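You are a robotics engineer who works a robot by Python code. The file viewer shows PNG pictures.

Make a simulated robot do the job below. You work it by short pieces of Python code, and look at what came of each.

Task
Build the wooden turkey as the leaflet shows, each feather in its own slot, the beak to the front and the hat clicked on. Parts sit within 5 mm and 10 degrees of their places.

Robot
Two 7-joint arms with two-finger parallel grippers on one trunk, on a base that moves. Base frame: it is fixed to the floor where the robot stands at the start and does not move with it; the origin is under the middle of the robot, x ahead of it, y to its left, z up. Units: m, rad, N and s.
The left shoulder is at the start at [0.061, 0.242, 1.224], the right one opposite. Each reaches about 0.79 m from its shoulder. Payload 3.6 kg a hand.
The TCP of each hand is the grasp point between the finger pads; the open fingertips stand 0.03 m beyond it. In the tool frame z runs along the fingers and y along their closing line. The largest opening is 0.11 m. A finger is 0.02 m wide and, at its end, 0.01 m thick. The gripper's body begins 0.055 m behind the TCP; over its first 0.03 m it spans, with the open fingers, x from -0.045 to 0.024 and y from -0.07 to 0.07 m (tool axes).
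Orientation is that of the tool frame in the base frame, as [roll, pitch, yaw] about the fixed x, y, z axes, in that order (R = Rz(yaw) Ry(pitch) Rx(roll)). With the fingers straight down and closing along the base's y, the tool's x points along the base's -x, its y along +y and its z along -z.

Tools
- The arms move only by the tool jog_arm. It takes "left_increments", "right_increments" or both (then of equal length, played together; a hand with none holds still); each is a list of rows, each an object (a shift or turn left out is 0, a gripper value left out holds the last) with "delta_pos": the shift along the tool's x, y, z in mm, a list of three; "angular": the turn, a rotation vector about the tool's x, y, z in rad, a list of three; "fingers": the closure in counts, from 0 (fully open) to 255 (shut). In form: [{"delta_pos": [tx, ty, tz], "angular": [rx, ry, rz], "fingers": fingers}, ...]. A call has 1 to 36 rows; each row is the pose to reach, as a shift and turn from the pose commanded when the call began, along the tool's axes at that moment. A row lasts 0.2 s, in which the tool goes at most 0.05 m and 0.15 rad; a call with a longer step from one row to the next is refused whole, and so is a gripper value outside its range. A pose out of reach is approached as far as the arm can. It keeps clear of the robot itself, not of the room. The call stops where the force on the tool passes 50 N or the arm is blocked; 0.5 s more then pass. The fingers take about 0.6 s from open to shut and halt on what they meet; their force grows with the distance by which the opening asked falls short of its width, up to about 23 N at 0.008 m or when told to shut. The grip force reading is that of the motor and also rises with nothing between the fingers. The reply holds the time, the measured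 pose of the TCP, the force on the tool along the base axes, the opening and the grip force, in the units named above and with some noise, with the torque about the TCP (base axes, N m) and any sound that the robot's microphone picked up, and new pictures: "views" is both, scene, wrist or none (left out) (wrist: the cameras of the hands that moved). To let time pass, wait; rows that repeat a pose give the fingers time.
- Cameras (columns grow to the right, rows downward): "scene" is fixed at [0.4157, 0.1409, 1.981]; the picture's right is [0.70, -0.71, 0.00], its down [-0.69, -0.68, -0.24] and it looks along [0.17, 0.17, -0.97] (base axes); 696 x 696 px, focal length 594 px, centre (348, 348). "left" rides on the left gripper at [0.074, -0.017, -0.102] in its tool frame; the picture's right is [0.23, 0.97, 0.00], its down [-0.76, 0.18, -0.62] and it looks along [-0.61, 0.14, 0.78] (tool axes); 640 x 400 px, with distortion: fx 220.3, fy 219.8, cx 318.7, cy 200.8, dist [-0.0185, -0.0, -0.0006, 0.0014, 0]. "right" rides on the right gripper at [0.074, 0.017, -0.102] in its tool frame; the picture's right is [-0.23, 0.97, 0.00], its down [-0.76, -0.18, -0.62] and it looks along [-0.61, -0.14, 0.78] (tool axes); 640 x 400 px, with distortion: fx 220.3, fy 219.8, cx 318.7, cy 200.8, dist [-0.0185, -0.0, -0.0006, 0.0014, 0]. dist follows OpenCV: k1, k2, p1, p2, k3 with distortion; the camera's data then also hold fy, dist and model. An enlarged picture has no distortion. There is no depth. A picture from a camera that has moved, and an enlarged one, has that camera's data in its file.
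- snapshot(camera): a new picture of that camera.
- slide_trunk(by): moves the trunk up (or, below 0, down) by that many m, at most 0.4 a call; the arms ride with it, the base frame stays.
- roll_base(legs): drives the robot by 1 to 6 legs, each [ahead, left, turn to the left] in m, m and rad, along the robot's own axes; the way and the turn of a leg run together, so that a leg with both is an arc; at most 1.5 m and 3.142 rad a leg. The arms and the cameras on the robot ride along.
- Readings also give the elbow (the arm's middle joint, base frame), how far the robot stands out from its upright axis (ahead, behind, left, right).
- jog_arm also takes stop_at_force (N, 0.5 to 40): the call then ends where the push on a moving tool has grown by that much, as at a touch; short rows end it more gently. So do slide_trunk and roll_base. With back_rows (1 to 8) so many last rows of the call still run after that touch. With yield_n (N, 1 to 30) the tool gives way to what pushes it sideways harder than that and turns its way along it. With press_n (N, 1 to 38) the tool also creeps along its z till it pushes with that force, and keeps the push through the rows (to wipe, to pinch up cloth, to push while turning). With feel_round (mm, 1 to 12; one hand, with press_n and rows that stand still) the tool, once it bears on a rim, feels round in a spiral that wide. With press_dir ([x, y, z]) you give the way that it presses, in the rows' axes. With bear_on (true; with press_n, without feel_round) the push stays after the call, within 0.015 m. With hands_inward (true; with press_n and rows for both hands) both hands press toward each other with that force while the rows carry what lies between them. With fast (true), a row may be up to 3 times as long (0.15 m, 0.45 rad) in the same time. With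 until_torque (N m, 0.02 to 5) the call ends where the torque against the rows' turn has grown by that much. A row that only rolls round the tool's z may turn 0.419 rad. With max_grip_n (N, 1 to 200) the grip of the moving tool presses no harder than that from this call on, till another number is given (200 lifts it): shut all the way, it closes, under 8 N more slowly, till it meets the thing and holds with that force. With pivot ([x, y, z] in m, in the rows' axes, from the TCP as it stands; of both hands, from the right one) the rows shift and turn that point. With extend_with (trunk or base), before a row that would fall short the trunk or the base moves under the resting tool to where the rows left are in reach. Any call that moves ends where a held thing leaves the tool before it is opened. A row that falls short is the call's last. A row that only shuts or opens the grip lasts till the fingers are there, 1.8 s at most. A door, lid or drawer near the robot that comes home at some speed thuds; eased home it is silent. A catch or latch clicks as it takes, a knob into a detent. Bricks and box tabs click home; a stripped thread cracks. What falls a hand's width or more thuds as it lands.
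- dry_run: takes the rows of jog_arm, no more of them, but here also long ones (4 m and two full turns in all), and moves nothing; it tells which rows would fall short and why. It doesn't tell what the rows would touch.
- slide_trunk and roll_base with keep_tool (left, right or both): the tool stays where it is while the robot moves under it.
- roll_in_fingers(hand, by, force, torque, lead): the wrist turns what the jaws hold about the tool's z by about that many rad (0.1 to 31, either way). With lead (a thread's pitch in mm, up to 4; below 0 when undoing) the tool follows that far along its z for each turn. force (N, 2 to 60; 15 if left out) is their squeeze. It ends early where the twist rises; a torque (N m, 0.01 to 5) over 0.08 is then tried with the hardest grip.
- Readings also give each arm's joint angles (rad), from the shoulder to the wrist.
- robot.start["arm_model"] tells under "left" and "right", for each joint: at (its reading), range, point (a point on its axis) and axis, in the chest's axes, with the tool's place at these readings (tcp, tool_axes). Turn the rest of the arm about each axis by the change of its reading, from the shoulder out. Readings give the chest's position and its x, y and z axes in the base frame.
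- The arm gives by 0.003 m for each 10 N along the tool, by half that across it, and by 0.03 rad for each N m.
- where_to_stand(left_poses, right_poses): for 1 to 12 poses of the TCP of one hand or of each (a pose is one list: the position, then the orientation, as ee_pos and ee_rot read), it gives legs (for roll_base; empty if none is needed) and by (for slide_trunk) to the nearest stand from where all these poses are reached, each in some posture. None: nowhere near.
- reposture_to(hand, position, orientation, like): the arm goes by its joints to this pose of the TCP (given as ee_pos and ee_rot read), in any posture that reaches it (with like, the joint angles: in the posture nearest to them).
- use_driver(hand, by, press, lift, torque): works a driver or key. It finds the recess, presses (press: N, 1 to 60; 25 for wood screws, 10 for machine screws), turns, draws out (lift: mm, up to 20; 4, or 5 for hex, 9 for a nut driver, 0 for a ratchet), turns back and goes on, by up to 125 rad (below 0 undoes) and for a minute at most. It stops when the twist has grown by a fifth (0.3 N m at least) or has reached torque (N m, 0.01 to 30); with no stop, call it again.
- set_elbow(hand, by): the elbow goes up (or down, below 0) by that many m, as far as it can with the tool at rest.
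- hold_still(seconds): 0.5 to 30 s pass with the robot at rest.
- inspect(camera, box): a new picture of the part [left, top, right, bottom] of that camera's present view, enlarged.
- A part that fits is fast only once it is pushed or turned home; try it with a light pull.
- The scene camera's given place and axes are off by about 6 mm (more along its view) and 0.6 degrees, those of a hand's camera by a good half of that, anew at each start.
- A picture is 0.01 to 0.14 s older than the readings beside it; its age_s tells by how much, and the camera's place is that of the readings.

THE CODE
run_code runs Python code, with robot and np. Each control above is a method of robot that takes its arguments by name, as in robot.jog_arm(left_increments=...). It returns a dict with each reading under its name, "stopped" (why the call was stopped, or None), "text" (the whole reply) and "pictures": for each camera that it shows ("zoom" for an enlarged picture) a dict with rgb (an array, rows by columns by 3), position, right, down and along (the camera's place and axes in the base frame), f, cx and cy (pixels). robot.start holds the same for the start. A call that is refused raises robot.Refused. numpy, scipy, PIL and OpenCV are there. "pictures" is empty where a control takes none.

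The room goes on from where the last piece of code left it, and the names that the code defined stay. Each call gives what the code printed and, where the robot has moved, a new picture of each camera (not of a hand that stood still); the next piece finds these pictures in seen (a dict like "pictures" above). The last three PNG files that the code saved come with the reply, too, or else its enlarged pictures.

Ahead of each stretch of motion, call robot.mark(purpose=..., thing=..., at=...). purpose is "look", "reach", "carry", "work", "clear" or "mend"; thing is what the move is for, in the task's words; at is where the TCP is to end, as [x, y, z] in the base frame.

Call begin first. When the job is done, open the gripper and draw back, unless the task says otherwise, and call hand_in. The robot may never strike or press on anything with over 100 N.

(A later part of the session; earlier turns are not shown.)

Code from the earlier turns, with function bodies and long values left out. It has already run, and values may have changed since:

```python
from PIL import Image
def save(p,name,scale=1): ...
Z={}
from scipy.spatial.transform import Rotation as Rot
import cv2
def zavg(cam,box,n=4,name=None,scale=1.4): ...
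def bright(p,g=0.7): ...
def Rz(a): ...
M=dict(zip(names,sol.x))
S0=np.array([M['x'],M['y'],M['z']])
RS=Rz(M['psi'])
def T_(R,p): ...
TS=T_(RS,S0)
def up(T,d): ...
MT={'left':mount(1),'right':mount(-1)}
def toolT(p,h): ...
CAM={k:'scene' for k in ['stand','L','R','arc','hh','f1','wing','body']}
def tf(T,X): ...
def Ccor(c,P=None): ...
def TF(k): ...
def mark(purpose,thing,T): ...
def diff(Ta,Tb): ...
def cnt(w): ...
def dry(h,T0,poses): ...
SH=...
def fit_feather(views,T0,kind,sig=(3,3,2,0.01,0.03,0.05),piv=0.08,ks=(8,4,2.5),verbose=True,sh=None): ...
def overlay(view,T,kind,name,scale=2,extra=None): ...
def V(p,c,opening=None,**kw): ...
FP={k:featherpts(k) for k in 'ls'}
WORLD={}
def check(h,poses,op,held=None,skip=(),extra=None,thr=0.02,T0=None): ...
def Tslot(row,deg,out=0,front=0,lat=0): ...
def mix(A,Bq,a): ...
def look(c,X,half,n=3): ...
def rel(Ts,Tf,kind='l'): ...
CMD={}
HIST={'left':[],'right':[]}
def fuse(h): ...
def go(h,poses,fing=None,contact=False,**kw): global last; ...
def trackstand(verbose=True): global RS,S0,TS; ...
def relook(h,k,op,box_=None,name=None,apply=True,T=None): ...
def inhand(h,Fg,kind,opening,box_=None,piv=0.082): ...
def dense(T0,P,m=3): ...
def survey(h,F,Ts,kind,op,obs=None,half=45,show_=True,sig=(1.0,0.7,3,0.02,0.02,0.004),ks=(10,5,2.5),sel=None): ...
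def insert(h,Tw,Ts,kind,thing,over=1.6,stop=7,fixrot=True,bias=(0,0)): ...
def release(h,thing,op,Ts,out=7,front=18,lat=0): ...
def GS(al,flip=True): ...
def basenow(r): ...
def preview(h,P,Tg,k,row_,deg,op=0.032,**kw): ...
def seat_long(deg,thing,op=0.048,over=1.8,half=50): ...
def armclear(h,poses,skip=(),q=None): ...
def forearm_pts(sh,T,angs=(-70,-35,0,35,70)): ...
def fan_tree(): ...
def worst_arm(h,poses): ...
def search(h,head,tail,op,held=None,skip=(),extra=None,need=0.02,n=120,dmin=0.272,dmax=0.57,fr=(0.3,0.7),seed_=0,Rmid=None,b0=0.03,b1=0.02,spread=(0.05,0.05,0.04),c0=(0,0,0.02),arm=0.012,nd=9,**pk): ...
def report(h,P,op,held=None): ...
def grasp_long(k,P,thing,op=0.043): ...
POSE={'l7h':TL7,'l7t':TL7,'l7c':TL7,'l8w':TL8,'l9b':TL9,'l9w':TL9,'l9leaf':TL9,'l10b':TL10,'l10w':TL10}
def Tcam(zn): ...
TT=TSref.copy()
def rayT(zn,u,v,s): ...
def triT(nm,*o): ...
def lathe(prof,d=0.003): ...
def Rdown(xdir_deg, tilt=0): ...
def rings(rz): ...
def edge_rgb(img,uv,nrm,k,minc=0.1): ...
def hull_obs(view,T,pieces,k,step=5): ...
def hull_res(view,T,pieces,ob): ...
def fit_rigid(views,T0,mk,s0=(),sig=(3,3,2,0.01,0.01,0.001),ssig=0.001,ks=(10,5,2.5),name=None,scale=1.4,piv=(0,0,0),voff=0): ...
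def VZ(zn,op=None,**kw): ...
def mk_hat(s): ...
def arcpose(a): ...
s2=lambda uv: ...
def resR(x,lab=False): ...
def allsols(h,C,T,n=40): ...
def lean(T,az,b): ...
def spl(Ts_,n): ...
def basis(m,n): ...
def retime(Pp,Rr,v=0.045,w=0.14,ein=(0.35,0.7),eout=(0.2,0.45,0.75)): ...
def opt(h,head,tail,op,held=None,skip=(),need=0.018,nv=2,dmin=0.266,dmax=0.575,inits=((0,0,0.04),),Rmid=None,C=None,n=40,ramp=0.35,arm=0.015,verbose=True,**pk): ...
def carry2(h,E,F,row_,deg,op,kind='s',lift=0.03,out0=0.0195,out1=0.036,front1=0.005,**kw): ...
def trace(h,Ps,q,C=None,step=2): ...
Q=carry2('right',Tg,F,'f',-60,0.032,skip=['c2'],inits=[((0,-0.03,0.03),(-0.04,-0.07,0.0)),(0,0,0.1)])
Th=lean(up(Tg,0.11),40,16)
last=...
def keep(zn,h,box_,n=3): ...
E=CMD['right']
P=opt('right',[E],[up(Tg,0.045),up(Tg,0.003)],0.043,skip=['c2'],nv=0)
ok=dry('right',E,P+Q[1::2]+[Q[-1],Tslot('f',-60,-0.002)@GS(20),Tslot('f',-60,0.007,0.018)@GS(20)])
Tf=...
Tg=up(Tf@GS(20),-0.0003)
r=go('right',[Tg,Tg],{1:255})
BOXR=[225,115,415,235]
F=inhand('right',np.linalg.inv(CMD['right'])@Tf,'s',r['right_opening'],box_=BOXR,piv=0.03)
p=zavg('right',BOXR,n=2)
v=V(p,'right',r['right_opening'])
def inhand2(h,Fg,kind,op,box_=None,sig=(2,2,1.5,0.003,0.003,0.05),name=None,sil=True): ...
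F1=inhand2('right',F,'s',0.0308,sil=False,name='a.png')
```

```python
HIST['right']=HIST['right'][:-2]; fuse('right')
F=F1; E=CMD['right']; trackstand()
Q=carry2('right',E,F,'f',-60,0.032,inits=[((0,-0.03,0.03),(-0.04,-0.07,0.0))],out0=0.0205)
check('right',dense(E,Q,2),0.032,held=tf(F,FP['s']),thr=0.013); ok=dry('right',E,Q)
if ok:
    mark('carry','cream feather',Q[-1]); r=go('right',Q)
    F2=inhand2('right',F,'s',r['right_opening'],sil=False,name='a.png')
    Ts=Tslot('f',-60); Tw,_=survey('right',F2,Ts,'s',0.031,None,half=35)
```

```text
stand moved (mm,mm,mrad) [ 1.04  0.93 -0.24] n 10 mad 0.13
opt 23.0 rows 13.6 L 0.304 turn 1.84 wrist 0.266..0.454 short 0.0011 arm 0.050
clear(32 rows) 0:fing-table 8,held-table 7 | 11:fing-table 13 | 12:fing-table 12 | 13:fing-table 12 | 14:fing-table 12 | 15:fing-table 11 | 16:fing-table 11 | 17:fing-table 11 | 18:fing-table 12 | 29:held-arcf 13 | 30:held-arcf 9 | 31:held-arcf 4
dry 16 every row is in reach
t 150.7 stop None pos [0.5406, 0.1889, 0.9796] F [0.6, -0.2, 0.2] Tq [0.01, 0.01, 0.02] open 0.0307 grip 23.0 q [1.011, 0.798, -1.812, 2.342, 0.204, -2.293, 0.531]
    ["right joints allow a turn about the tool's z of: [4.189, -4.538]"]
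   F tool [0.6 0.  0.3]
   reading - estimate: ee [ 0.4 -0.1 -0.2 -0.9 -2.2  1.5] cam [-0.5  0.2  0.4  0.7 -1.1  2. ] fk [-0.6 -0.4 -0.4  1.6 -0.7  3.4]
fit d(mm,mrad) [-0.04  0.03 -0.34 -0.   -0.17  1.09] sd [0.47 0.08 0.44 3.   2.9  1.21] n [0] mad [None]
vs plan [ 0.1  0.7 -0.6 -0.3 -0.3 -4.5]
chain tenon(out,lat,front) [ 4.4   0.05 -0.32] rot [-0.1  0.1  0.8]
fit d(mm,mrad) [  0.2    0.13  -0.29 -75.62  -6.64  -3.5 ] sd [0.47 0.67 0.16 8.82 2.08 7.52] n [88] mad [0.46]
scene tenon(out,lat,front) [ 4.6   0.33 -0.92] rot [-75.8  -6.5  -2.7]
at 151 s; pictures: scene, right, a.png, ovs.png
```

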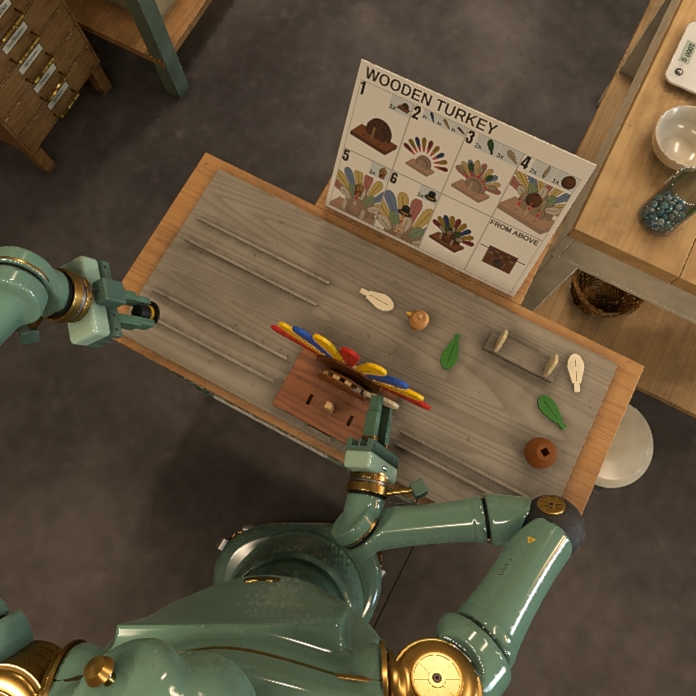

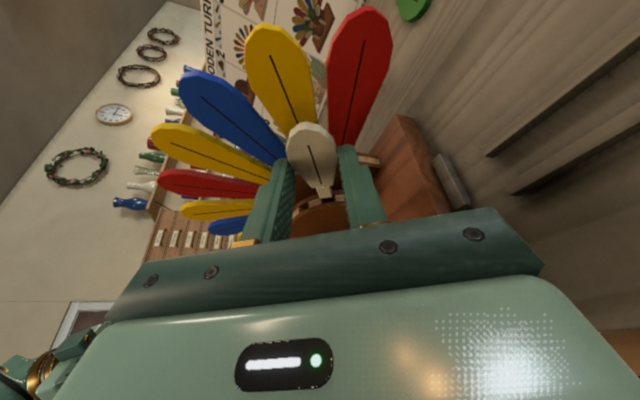

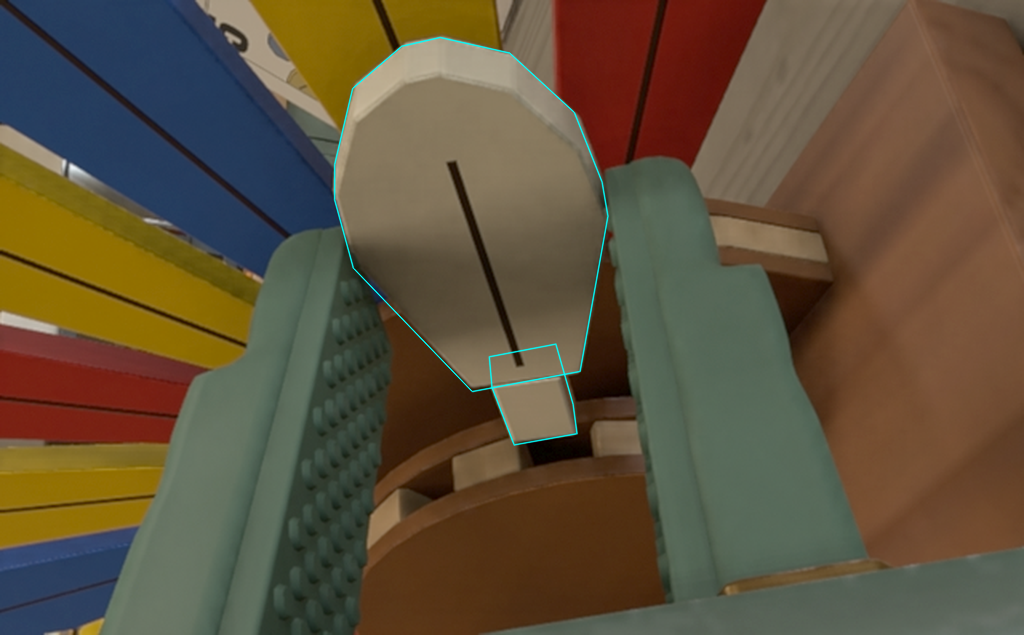

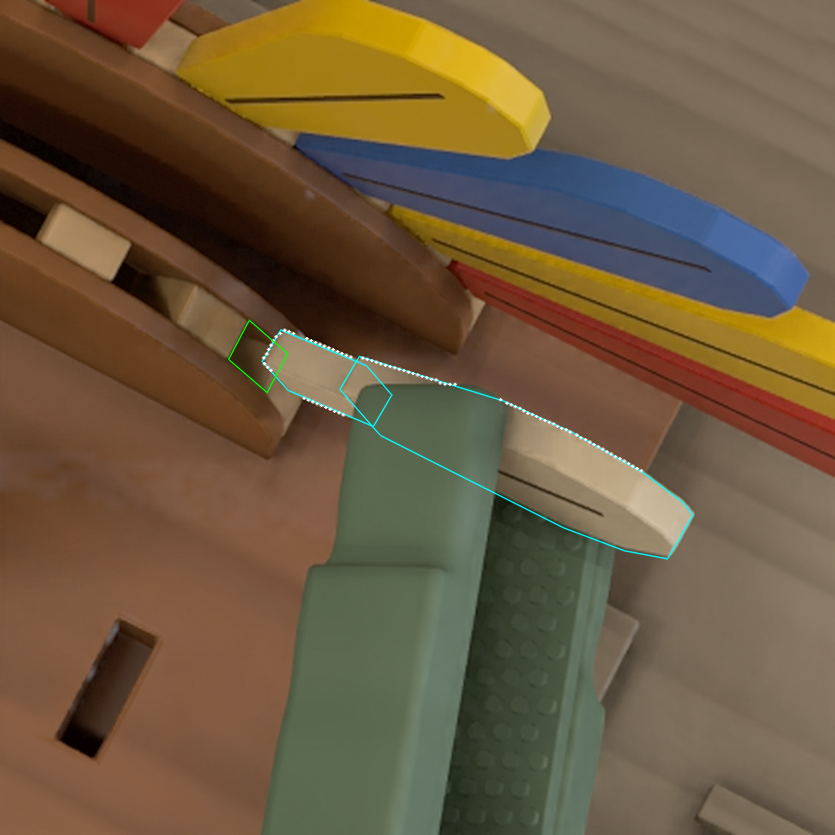

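```python
def slotlines_(row,degs):
    return [tf(Tslot(row,d),[[0,-.0067,-.0033],[0,.0067,-.0033],[0,.0067,.0033],[0,-.0067,.0033],[0,-.0067,-.0033]]) for d in degs]
def arclines(row='f'):
    X,R,zc=(M['xb'],M['Rb'],M['zb']) if row=='b' else (M['xf'],M['Rf'],M['zf']); th=np.radians(np.arange(-90,91,3))
    return [tf(TS,np.c_[np.full(len(th),X+dx),R*np.sin(th),zc+R*np.cos(th)]) for dx in(-M['tb'],M['tb'])]
p=zavg('right',BOXR,n=3); v=V(p,'right',0.0307,line=True); v['Tc']=MT['right']@Ccor('right')
F3=fit_feather([v],F2,'s',sig=(2,2,1.5,0.05,0.05,0.05),piv=0.03,ks=(6,3))
v['Tc']=CMD['right']@v['Tc']; overlay(v,CMD['right']@F3,'s','a.png',2,slotlines_('f',[-60,-30,0])+arclines())
print(rel(Ts,CMD['right']@F3,'s'))
p=zavg('right',[280,165,387,232],n=3); v=V(p,'right'); v['Tc']=CMD['right']@MT['right']@Ccor('right'); overlay(v,CMD['right']@F3,'s','b.png',2,slotlines_('f',[-60,-30,0])+arclines())
v=V(look('scene',tf(Ts,[[0.03,0,0]]),30),'scene'); overlay(v,CMD['right']@F3,'s','c.png',1.5,slotlines_('f',[-60,-30,0])+arclines())
```

```text
fit d(mm,mrad) [  0.51  -0.21   0.36 -56.19  -6.04  -3.63] sd [0.24 0.06 0.26 8.81 3.16 1.81] n [124] mad [0.22]
tenon(out,lat,front) [ 4.91 -0.   -0.24] rot [-56.3  -5.9  -2.9]
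at 151 s; pictures: a.png, b.png, c.png
```

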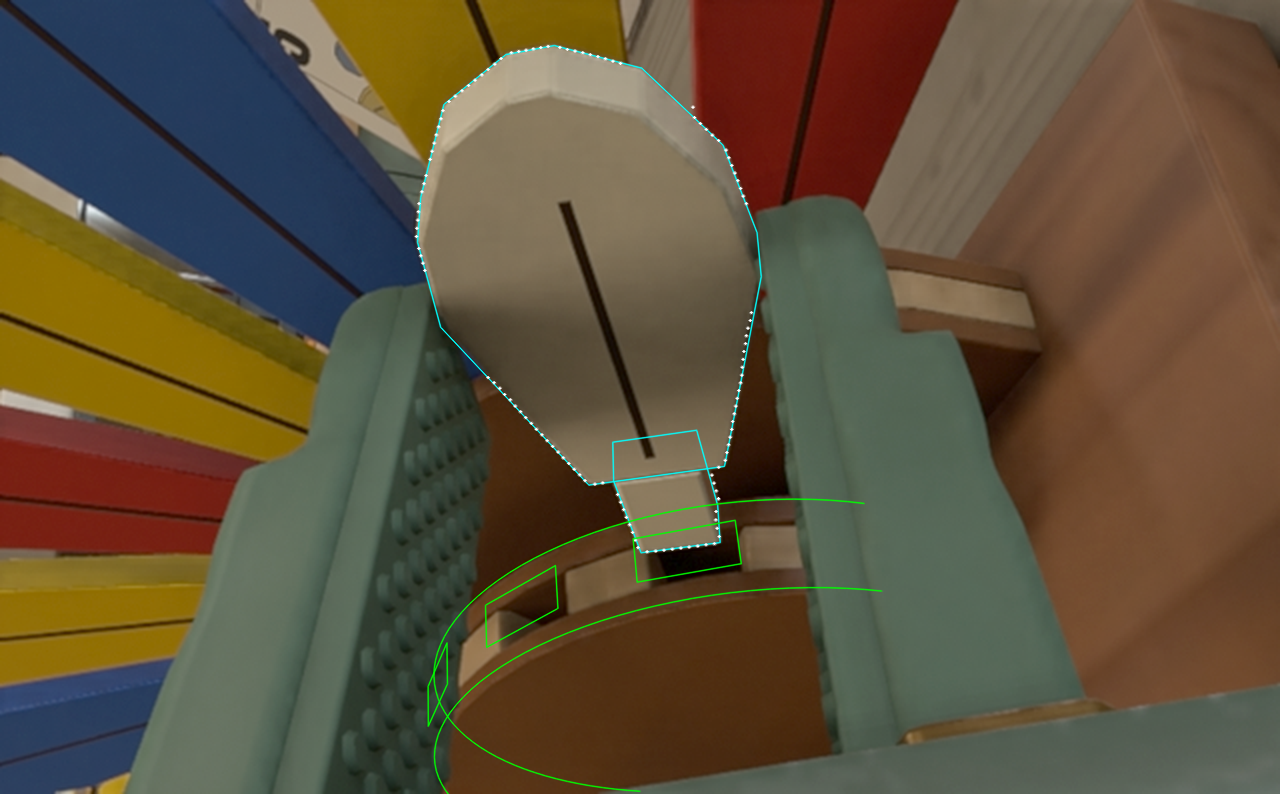

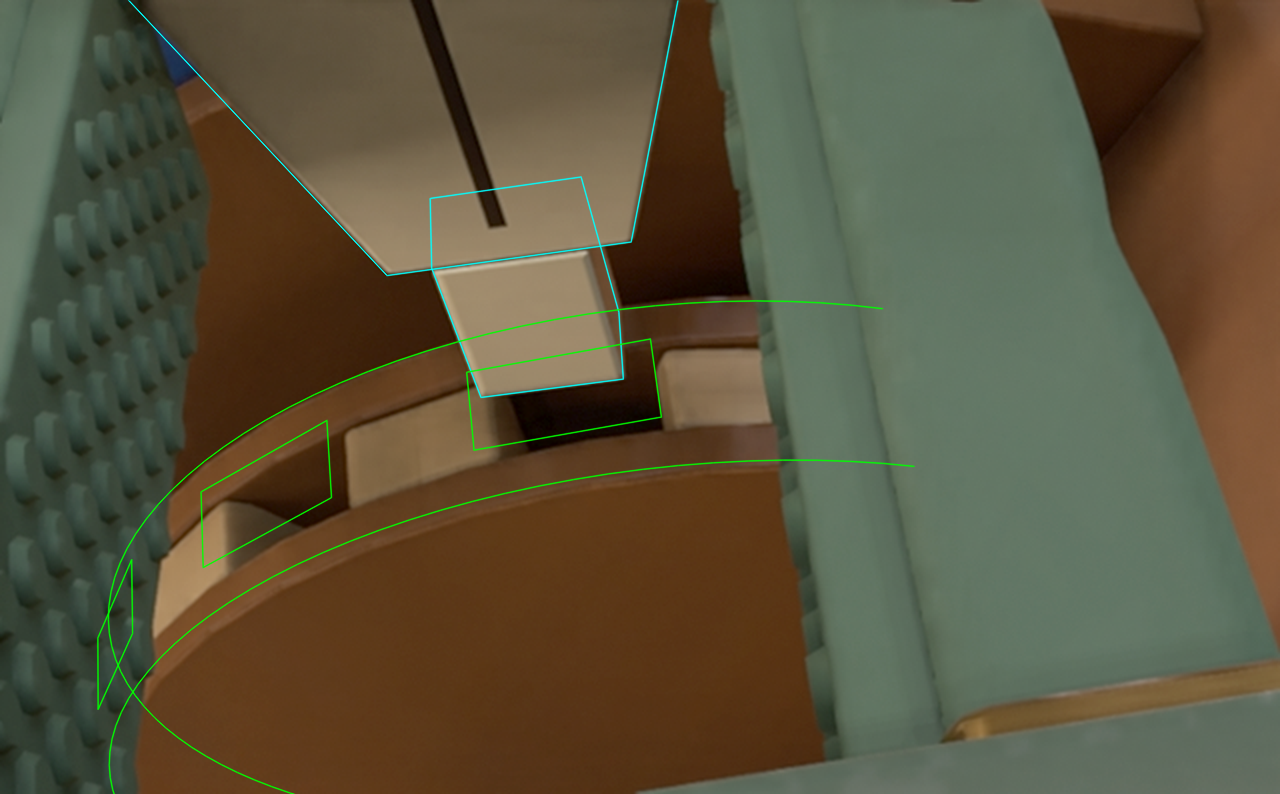

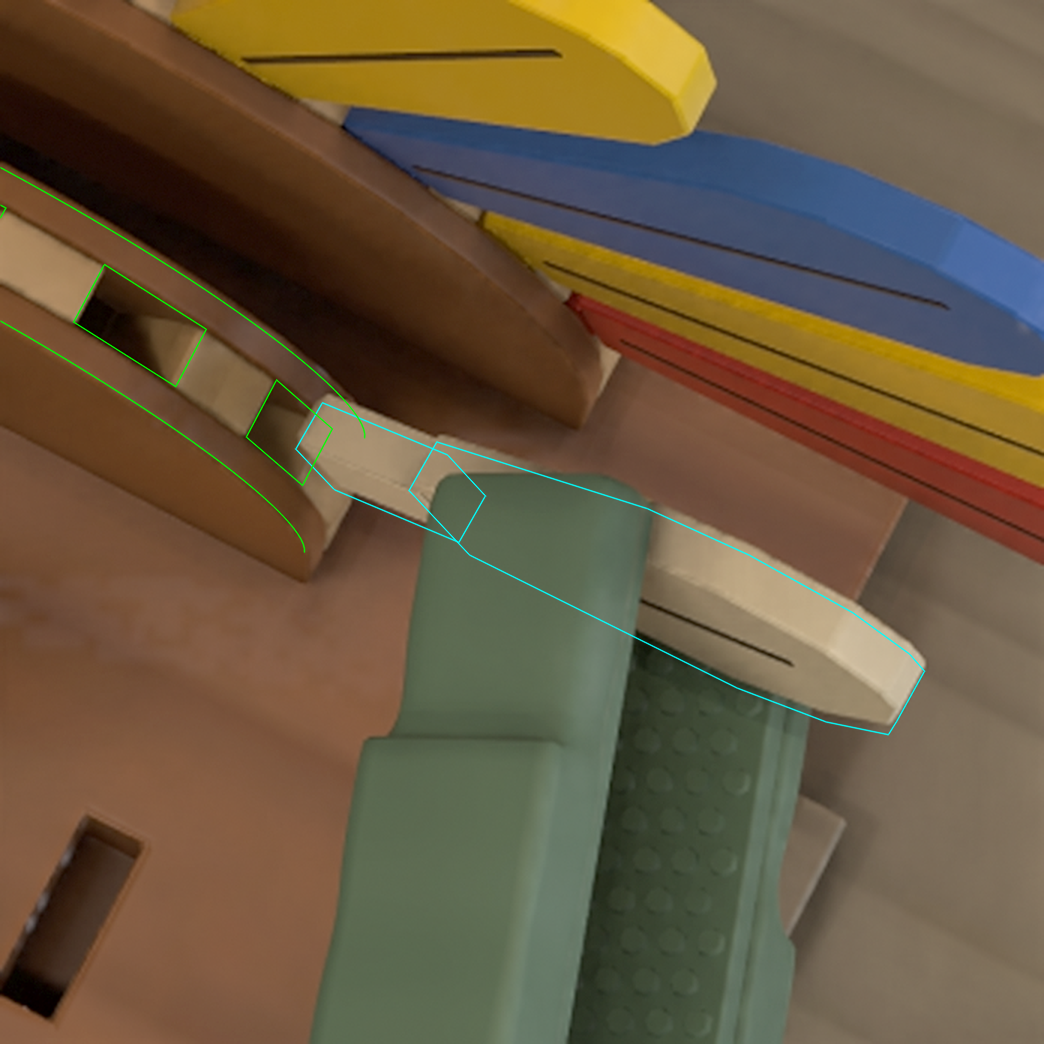

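```python
def survey2(h,F,Ts,op,half=35,name=True,sel=None):
    """wrist picture gives the feather in the hand, scene picture gives the hand's offset"""
    p=zavg(h,BOXR if F[0,0]>0 else BOXN,n=3); v=V(p,h,op,line=True); v['Tc']=MT[h]@Ccor(h)
    Fw=fit_feather([v],F,'s',sig=(2,2,1.5,0.08,0.08,0.05),piv=0.03,ks=(10,6,3)); print('in hand',diff(F,Fw))
    if name: v['Tc']=CMD[h]@v['Tc']; overlay(v,CMD[h]@Fw,'s','a.png',1.6,slotlines_('f',[-60,-30,0,30,60])+arclines())
    Tw,_=survey(h,Fw,Ts,'s',op,None,half=half,sig=(1.0,0.7,2,0.012,0.008,0.004),sel=sel); return Fw,Tw
Fw,Tw=survey2('right',F3,Ts,0.0307)
Fm=np.linalg.inv(CMD['right'])@Tw
check('right',[Tslot('f',-60,o)@np.linalg.inv(Fm) for o in(0.018,0.008,-0.0025)],0.045,thr=0.02)
print(diff(CMD['right'],Tslot('f',-60,0.0205)@np.linalg.inv(Fm)))
```

```text
fit d(mm,mrad) [ 0.03 -0.01  0.03 -1.31 -0.34 -0.18] sd [0.23 0.07 0.25 8.67 3.07 1.82] n [124] mad [0.22]
in hand [ 0.  -0.   0.  -1.3 -0.3 -0.2]
chain tenon(out,lat,front) [ 4.94 -0.   -0.22] rot [-57.6  -6.3  -3. ]
fit d(mm,mrad) [ -0.23   0.35  -0.62 -21.53  -0.76  -5.27] sd [ 0.57  0.83  0.23  9.33  2.18 10.47] n [91] mad [0.5]
scene tenon(out,lat,front) [ 4.72  0.55 -0.91] rot [-79.2  -7.1  -8.3]
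clear(3 rows) 0:body-plate 15 | 1:body-plate 11 | 2:fing-arcf 15,body-plate 3
[ -0.3   2.3  -0.3  71.6  -6.7 -35. ]
at 151 s; pictures: a.png, ovs.png
```

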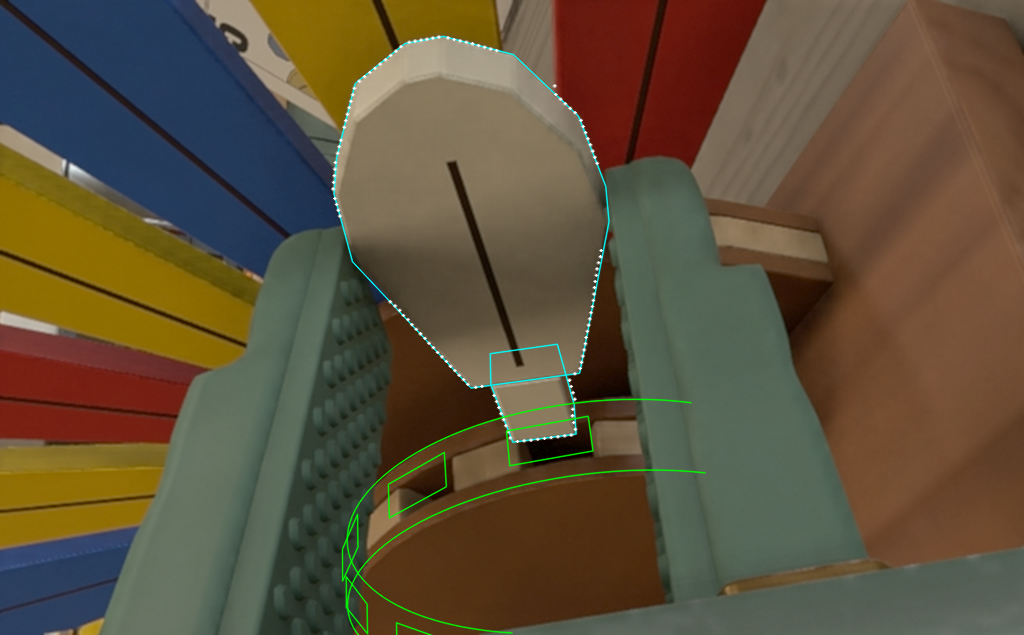

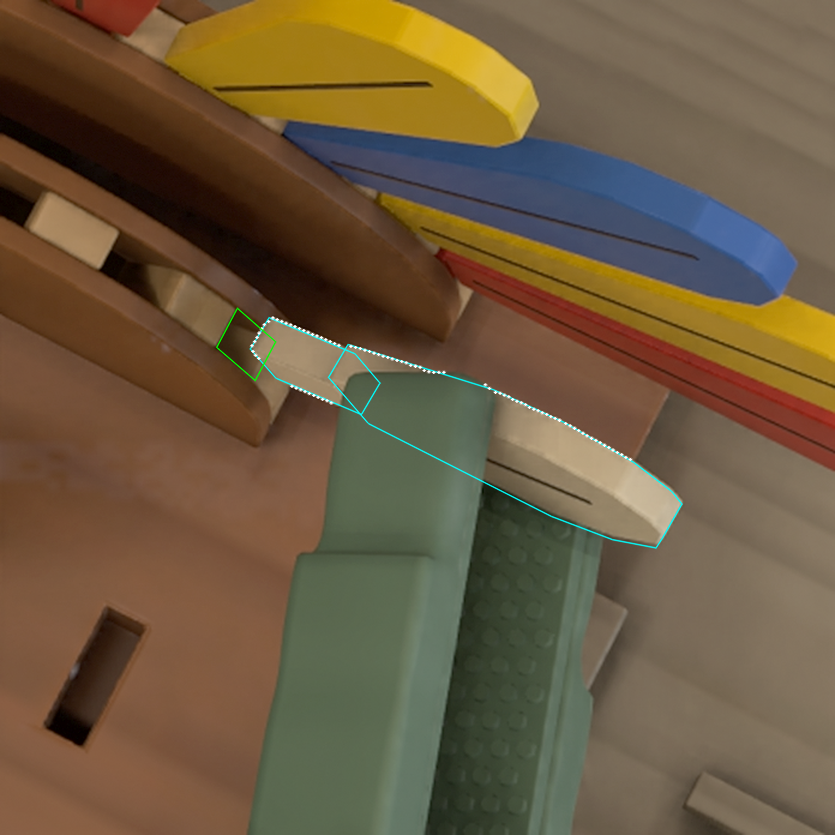

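```python
def Trel(Ts,tenon,rot,kind='s'):
    return Ts@T_(Rot.from_rotvec(np.array(rot)/1000).as_matrix(),np.array(tenon)/1000)@T_(np.eye(3),[SH[kind]['tl'],0,0])
Tw=Trel(Ts,[4.75,0.3,-0.88],[-47,-7,-4]); Fm=np.linalg.inv(CMD['right'])@Tw
check('right',[Tslot('f',-60,o)@np.linalg.inv(Fm) for o in(0.018,0.008,0,-0.0023)],0.045,thr=0.02)
E=CMD['right']
if dry('right',E,[Tslot('f',-60,o)@np.linalg.inv(Fm) for o in(0.018,0.008,-0.0023)]):
    r,Fm,d=insert('right',Tw,Ts,'s','cream feather',over=1.6,stop=6)
    print('force in slot axes',(Ts[:3,:3].T@np.array(r['right_contact_force'])).round(1))
    p=zavg('right',BOXR,n=2); v=V(p,'right'); v['Tc']=CMD['right']@MT['right']@Ccor('right'); overlay(v,Ts,'s','a.png',1.6,arclines())
```

```text
clear(4 rows) 0:body-plate 18 | 1:body-plate 12 | 2:fing-arcf 18,body-plate 6 | 3:fing-arcf 16,body-plate 6
dry 3 every row is in reach
t 152.6 stop None pos [0.5342, 0.2062, 0.9665] F [0.7, -4.3, 1.3] Tq [0.0, -0.04, -0.14] open 0.0307 grip 22.9 q [1.004, 0.733, -1.836, 2.257, 0.15, -2.276, 0.527]
    ["right joints allow a turn about the tool's z of: [4.189, -4.538]"]
   F tool [ 3.9  1.  -2.1]
   reading - estimate: ee [ 0.4  0.7 -0.8  0.3  8.2  1.6] cam [ 1.   0.2  0.1 -0.4  8.3  1.1] fk [ 0.   0.2 -1.4  0.   7.8  3.6]
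   shoulder from rim (reading) [-1.1 -0.4 -0.2]
force in slot axes [ 4.4 -1.   0.6]
at 153 s; pictures: scene, right, a.png
```

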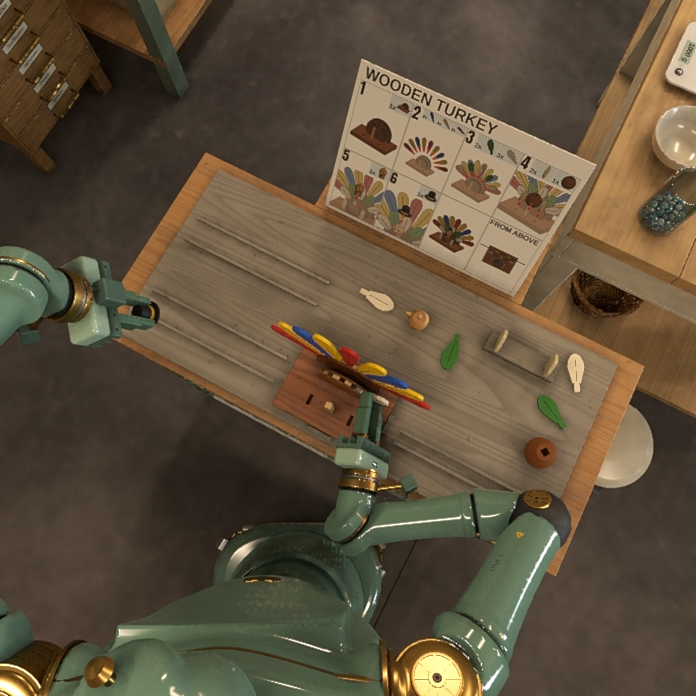

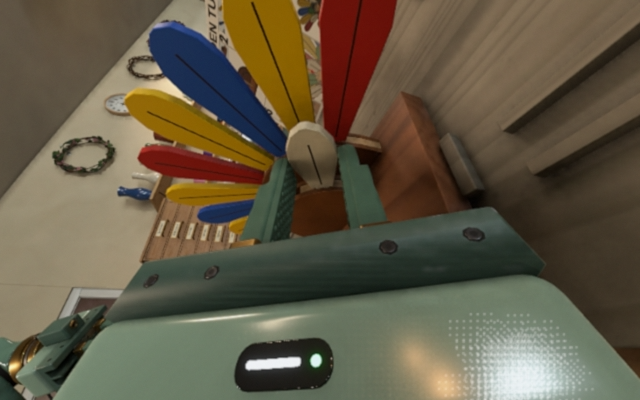

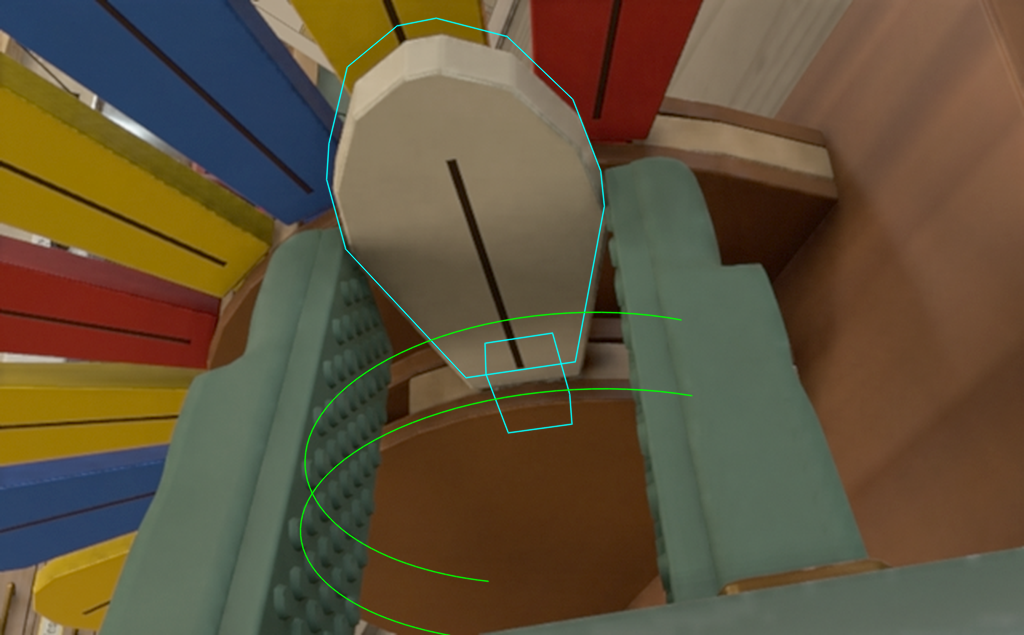

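```python
r=release('right','cream feather',0.046,Ts); trackstand()
def seated2(deg,h='right',sag=True,op=None,name='a.png'):
    Ts=Tslot('f',deg); T0=Ts@T_(np.eye(3),[-.008,0,0])@T_(Rz(0.06*np.sign(deg) if sag else 0),[0,0,0])@T_(np.eye(3),[.008,0,0])
    op=op or last[h+'_opening']; v=V(look(h,tf(Ts,[[0.03,0,0]]),80),h,op,line=True,parts=(0,),sel=lambda X:X[:,0]>0.004); v['Tc']=CMD[h]@MT[h]@Ccor(h)
    T=fit_feather([v],T0,'s',sig=(1.5,0.7,0.7,0.03,0.03,0.05),piv=-0.008,ks=(14,7,3)); print('f',deg,rel(Ts,T,'s'))
    if name: overlay(v,T,'s',name,1.4,arclines())
    WORLD['inf%d'%deg]=tf(T,FP['s']); return T
Tin=seated2(-60)
Tg=up(TF('c1')@GS(20),0.002); E=CMD['right']
check('right',[Tg,up(Tg,0.02),up(Tg,0.04)],0.043,skip=['c1'],thr=0.025)
```

```text
t 154.0 stop None pos [0.5204, 0.196, 0.9703] F [-0.1, -1.1, -0.2] Tq [0.02, -0.01, 0.01] open 0.0457 grip 0.1 q [0.958, 0.738, -1.829, 2.304, 0.133, -2.327, 0.522]
    ["right joints allow a turn about the tool's z of: [4.189, -4.189]"]
   F tool [ 0.6  0.7 -0.7]
   reading - estimate: ee [0.8 0.2 0.7 1.9 0.8 0.5] cam [0.7 1.  1.1 0.9 0.5 0.8] fk [-0.   0.6 -0.4  2.1  0.6  1.6]
stand moved (mm,mm,mrad) [ 0.88  1.03 -4.95] n 9 mad 0.24
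fit d(mm,mrad) [-0.33 -0.11  0.96 12.54  0.45 -4.49] sd [0.17 0.05 0.17 6.35 4.74 1.2 ] n [132] mad [0.28]
f -60 tenon(out,lat,front) [-16.42   0.43   0.97] rot [ 12.5   0.1 -64.5]
clear(3 rows) 0:fing-table 1,body-head 18 | 1:fing-table 21
at 154 s; pictures: scene, right, a.png
```

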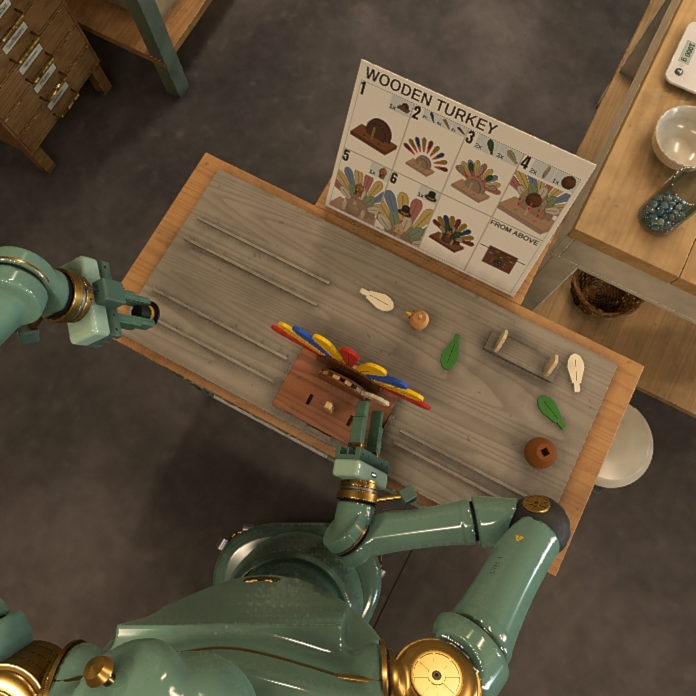

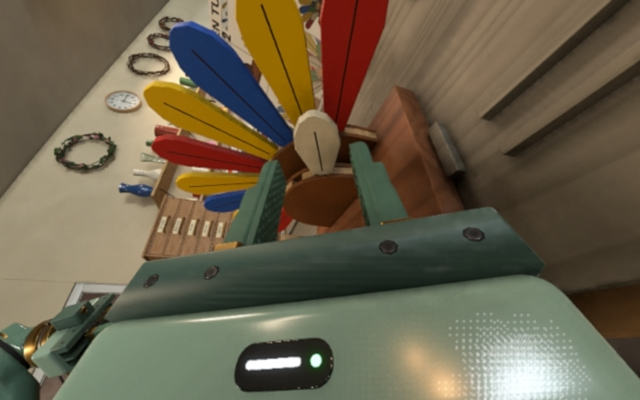

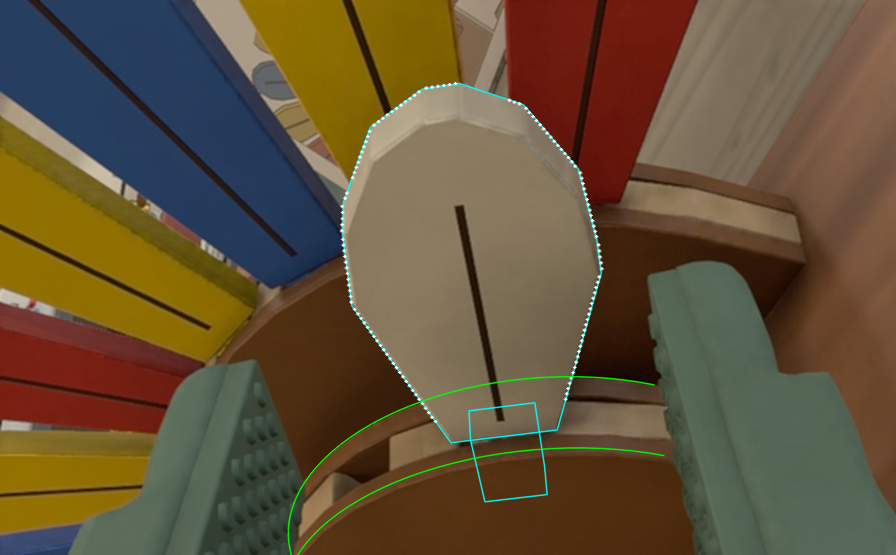

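```python
ims=[bright(Z[k])['rgb'] for k in ['l7h','l11h','l12h','r4h']]
W_=np.concatenate([np.concatenate([cv2.resize(a,(640,400)) for a in ims[:2]],1),np.concatenate([cv2.resize(a,(640,400)) for a in ims[2:]],1)],0)
Image.fromarray(W_).resize((1600,1000),Image.LANCZOS).save('a.png')
print([Z[k]['rgb'].shape for k in ['l7h','l11h','l12h','r4h']])
Z['hs']=look('scene',tf(TT,[[0.197,-0.062,0.01]]),24,n=4); CAM['hs']='scene'; save(bright(Z['hs']),'b.png',1.2)
print(((WORLD['head']-S0)@RS).min(0),((WORLD['head']-S0)@RS).max(0))
```

```text
[(397, 640, 3), (397, 640, 3), (397, 640, 3), (397, 640, 3)]
[ 0.1754 -0.0877 -0.018 ] [ 0.2174 -0.0457  0.04  ]
at 154 s; pictures: a.png, b.png
```

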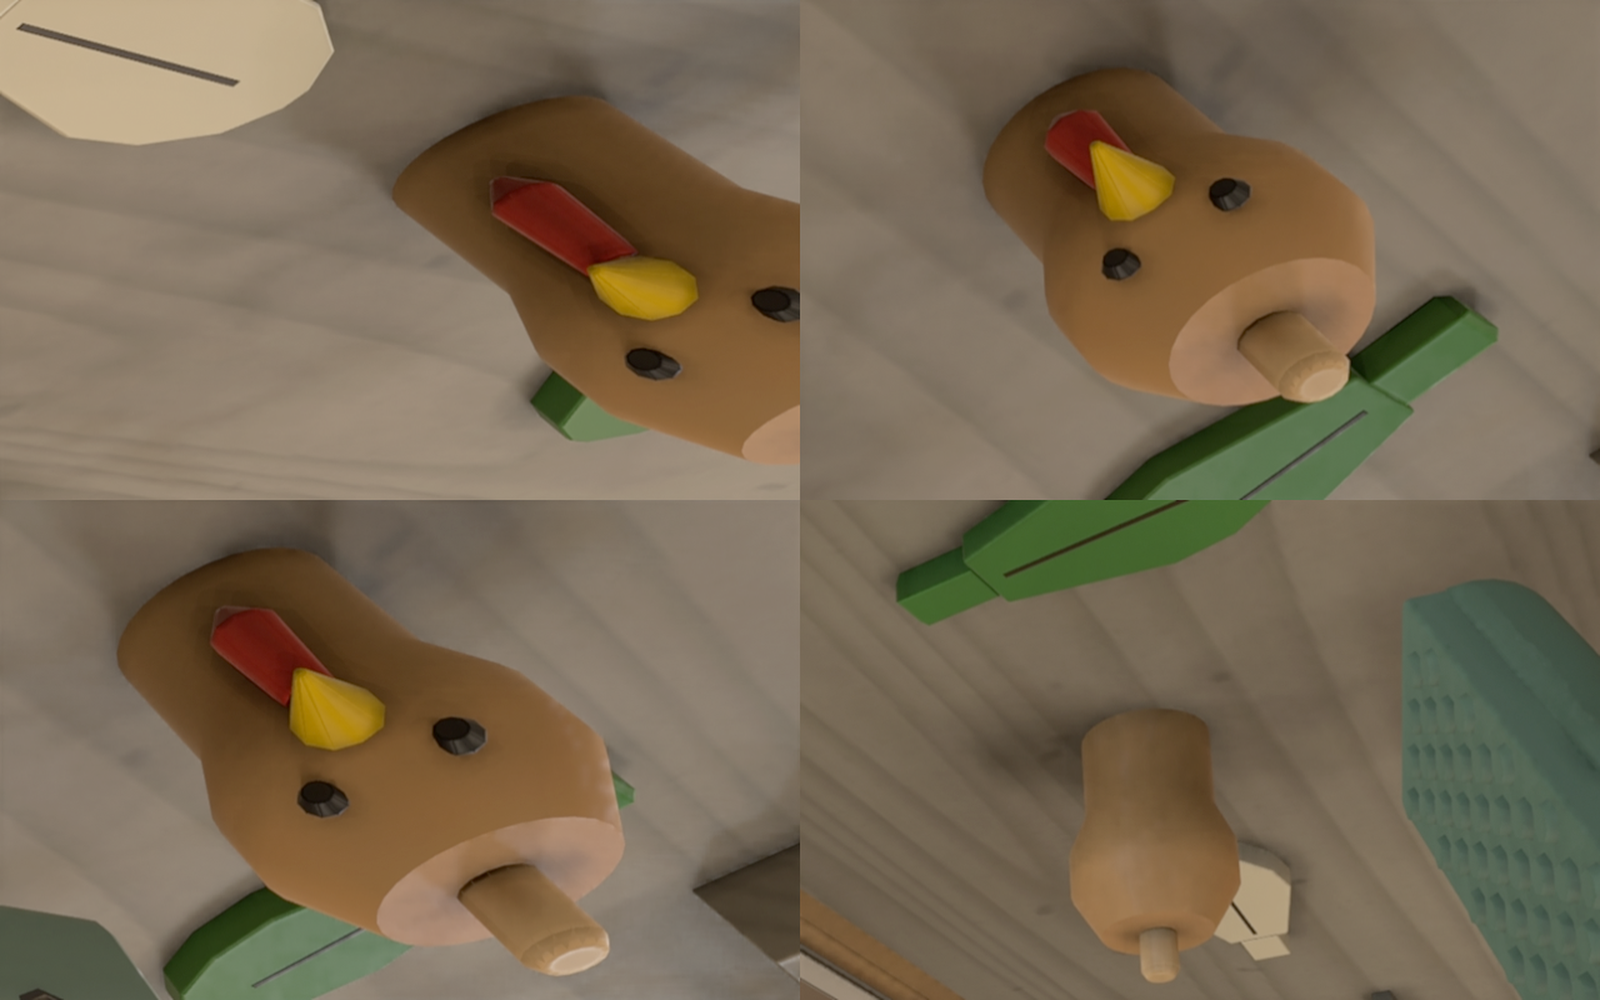

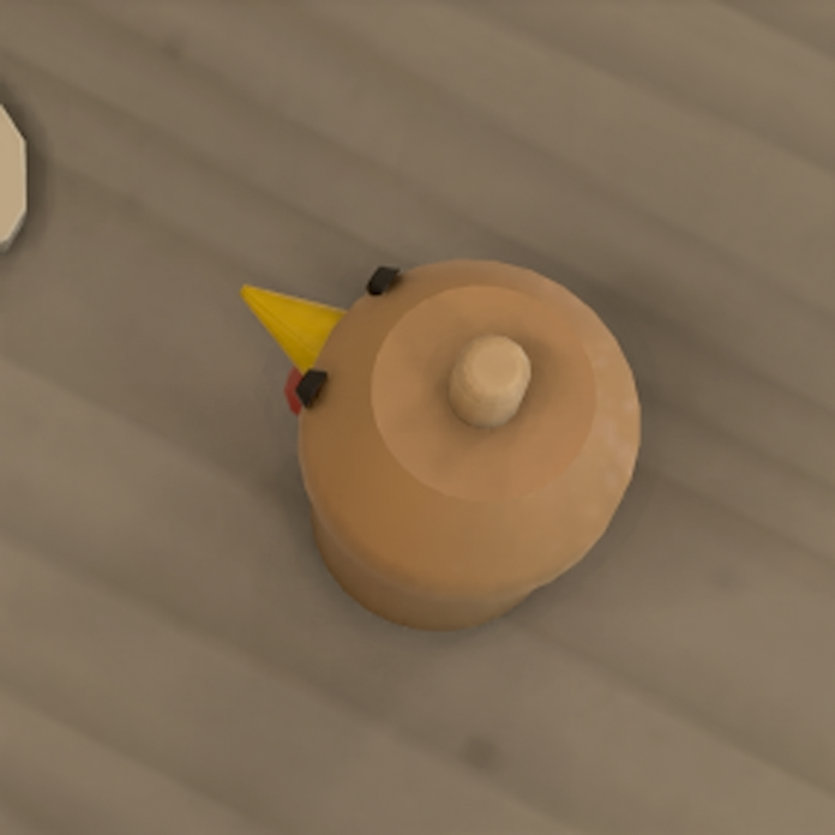

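```python
s_=1.25
pg=triT('peg',('l11h',522,380*397/400,s_),('l12h',578,460*397/400,s_),('hs',496,366,1.2))
tp=triT('top',('l11h',472,330*397/400,s_),('l12h',500,380*397/400,s_),('hs',483,392,1.2))
bk=triT('beak',('l11h',294,144*397/400,s_),('l12h',298,172*397/400,s_),('l7h',592,268*397/400,s_),('hs',245,290,1.2))
e1=triT('eye',('l11h',427,189*397/400,s_),('l12h',454,230*397/400,s_),('hs',308,386,1.2))
e2=triT('eye',('l11h',317,260*397/400,s_),('l12h',317,293*397/400,s_),('l7h',648,358*397/400,s_),('hs',379,278,1.2))
def mk_head(s):
    r0,r1,z1,r2,z2,r3,z3,r4,z4,rp,zp=s
    return [(rings([(r0,0),(r1,z1)]),[1,2]),(rings([(r1,z1),(r2,z2),(r3,z3),(r4,z4)]),[0,2]),(rings([(rp,z4),(rp,zp-0.002),(rp-0.0013,zp)]),[])]
zm=-0.019
T0=TT@T_(np.eye(3),[tp[0],tp[1],zm]); H=tp[2]-zm
s0=[0.014,0.0135,0.018,0.018,0.027,0.018,0.037,0.012,H,0.004,pg[2]-zm]
vs=[VZ('l7h'),VZ('l11h'),VZ('l12h'),VZ('r4h'),VZ('hs')]
Thd,SHEAD=fit_rigid(vs,T0,mk_head,s0,sig=(2,2,2,0.002,0.002,0.001),ssig=0.003,ks=(22,10,5,3),name='h',voff=0.0006,scale=1.0)
print((np.linalg.inv(TT)@Thd)[:3,3]*1000)
ims=[np.array(Image.open('h%d.png'%i).convert('RGB')) for i in range(5)]
W_=np.concatenate([np.concatenate(ims[:2],1),np.concatenate(ims[2:4],1)],0); Image.fromarray(W_).save('a.png'); Image.fromarray(ims[4]).save('b.png')
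```

```text
peg [196.8 -68.1  37.1] [0.7, 0.7, 0.4]
top [197.1 -67.9  26.9] [0.9, 0.8, 0.3]
beak [200.1 -39.4  11.6] [0.5, 1.3, 0.9, 0.3]
eye [201.5 -52.4  16.2] [4.7, 4.2, 8.8]
eye [195.2 -49.4  20.8] [3.7, 4.5, 2.3, 10.1]
fit d [-0.21 -0.52  0.65  1.91 -1.69 -0.03] sd [0.38 0.4  0.49 1.25 0.74 1.  ] shape [13.92 13.89 17.9  17.93 27.07 17.95 36.03 12.   46.01  3.92 56.3 ] voff [ 0.3  0.1  0.9 -0.3 -0.4  0.1 -0.3 -0.  -1.7  0.4 -0.2  0.  -0.   0.7 -0. ] n [151, 214, 264, 124, 228] mad [0.18, 0.2, 0.21, 0.18, 0.27]
[196.8544 -68.4152 -18.347 ]
at 154 s; pictures: h4.png, a.png, b.png
```

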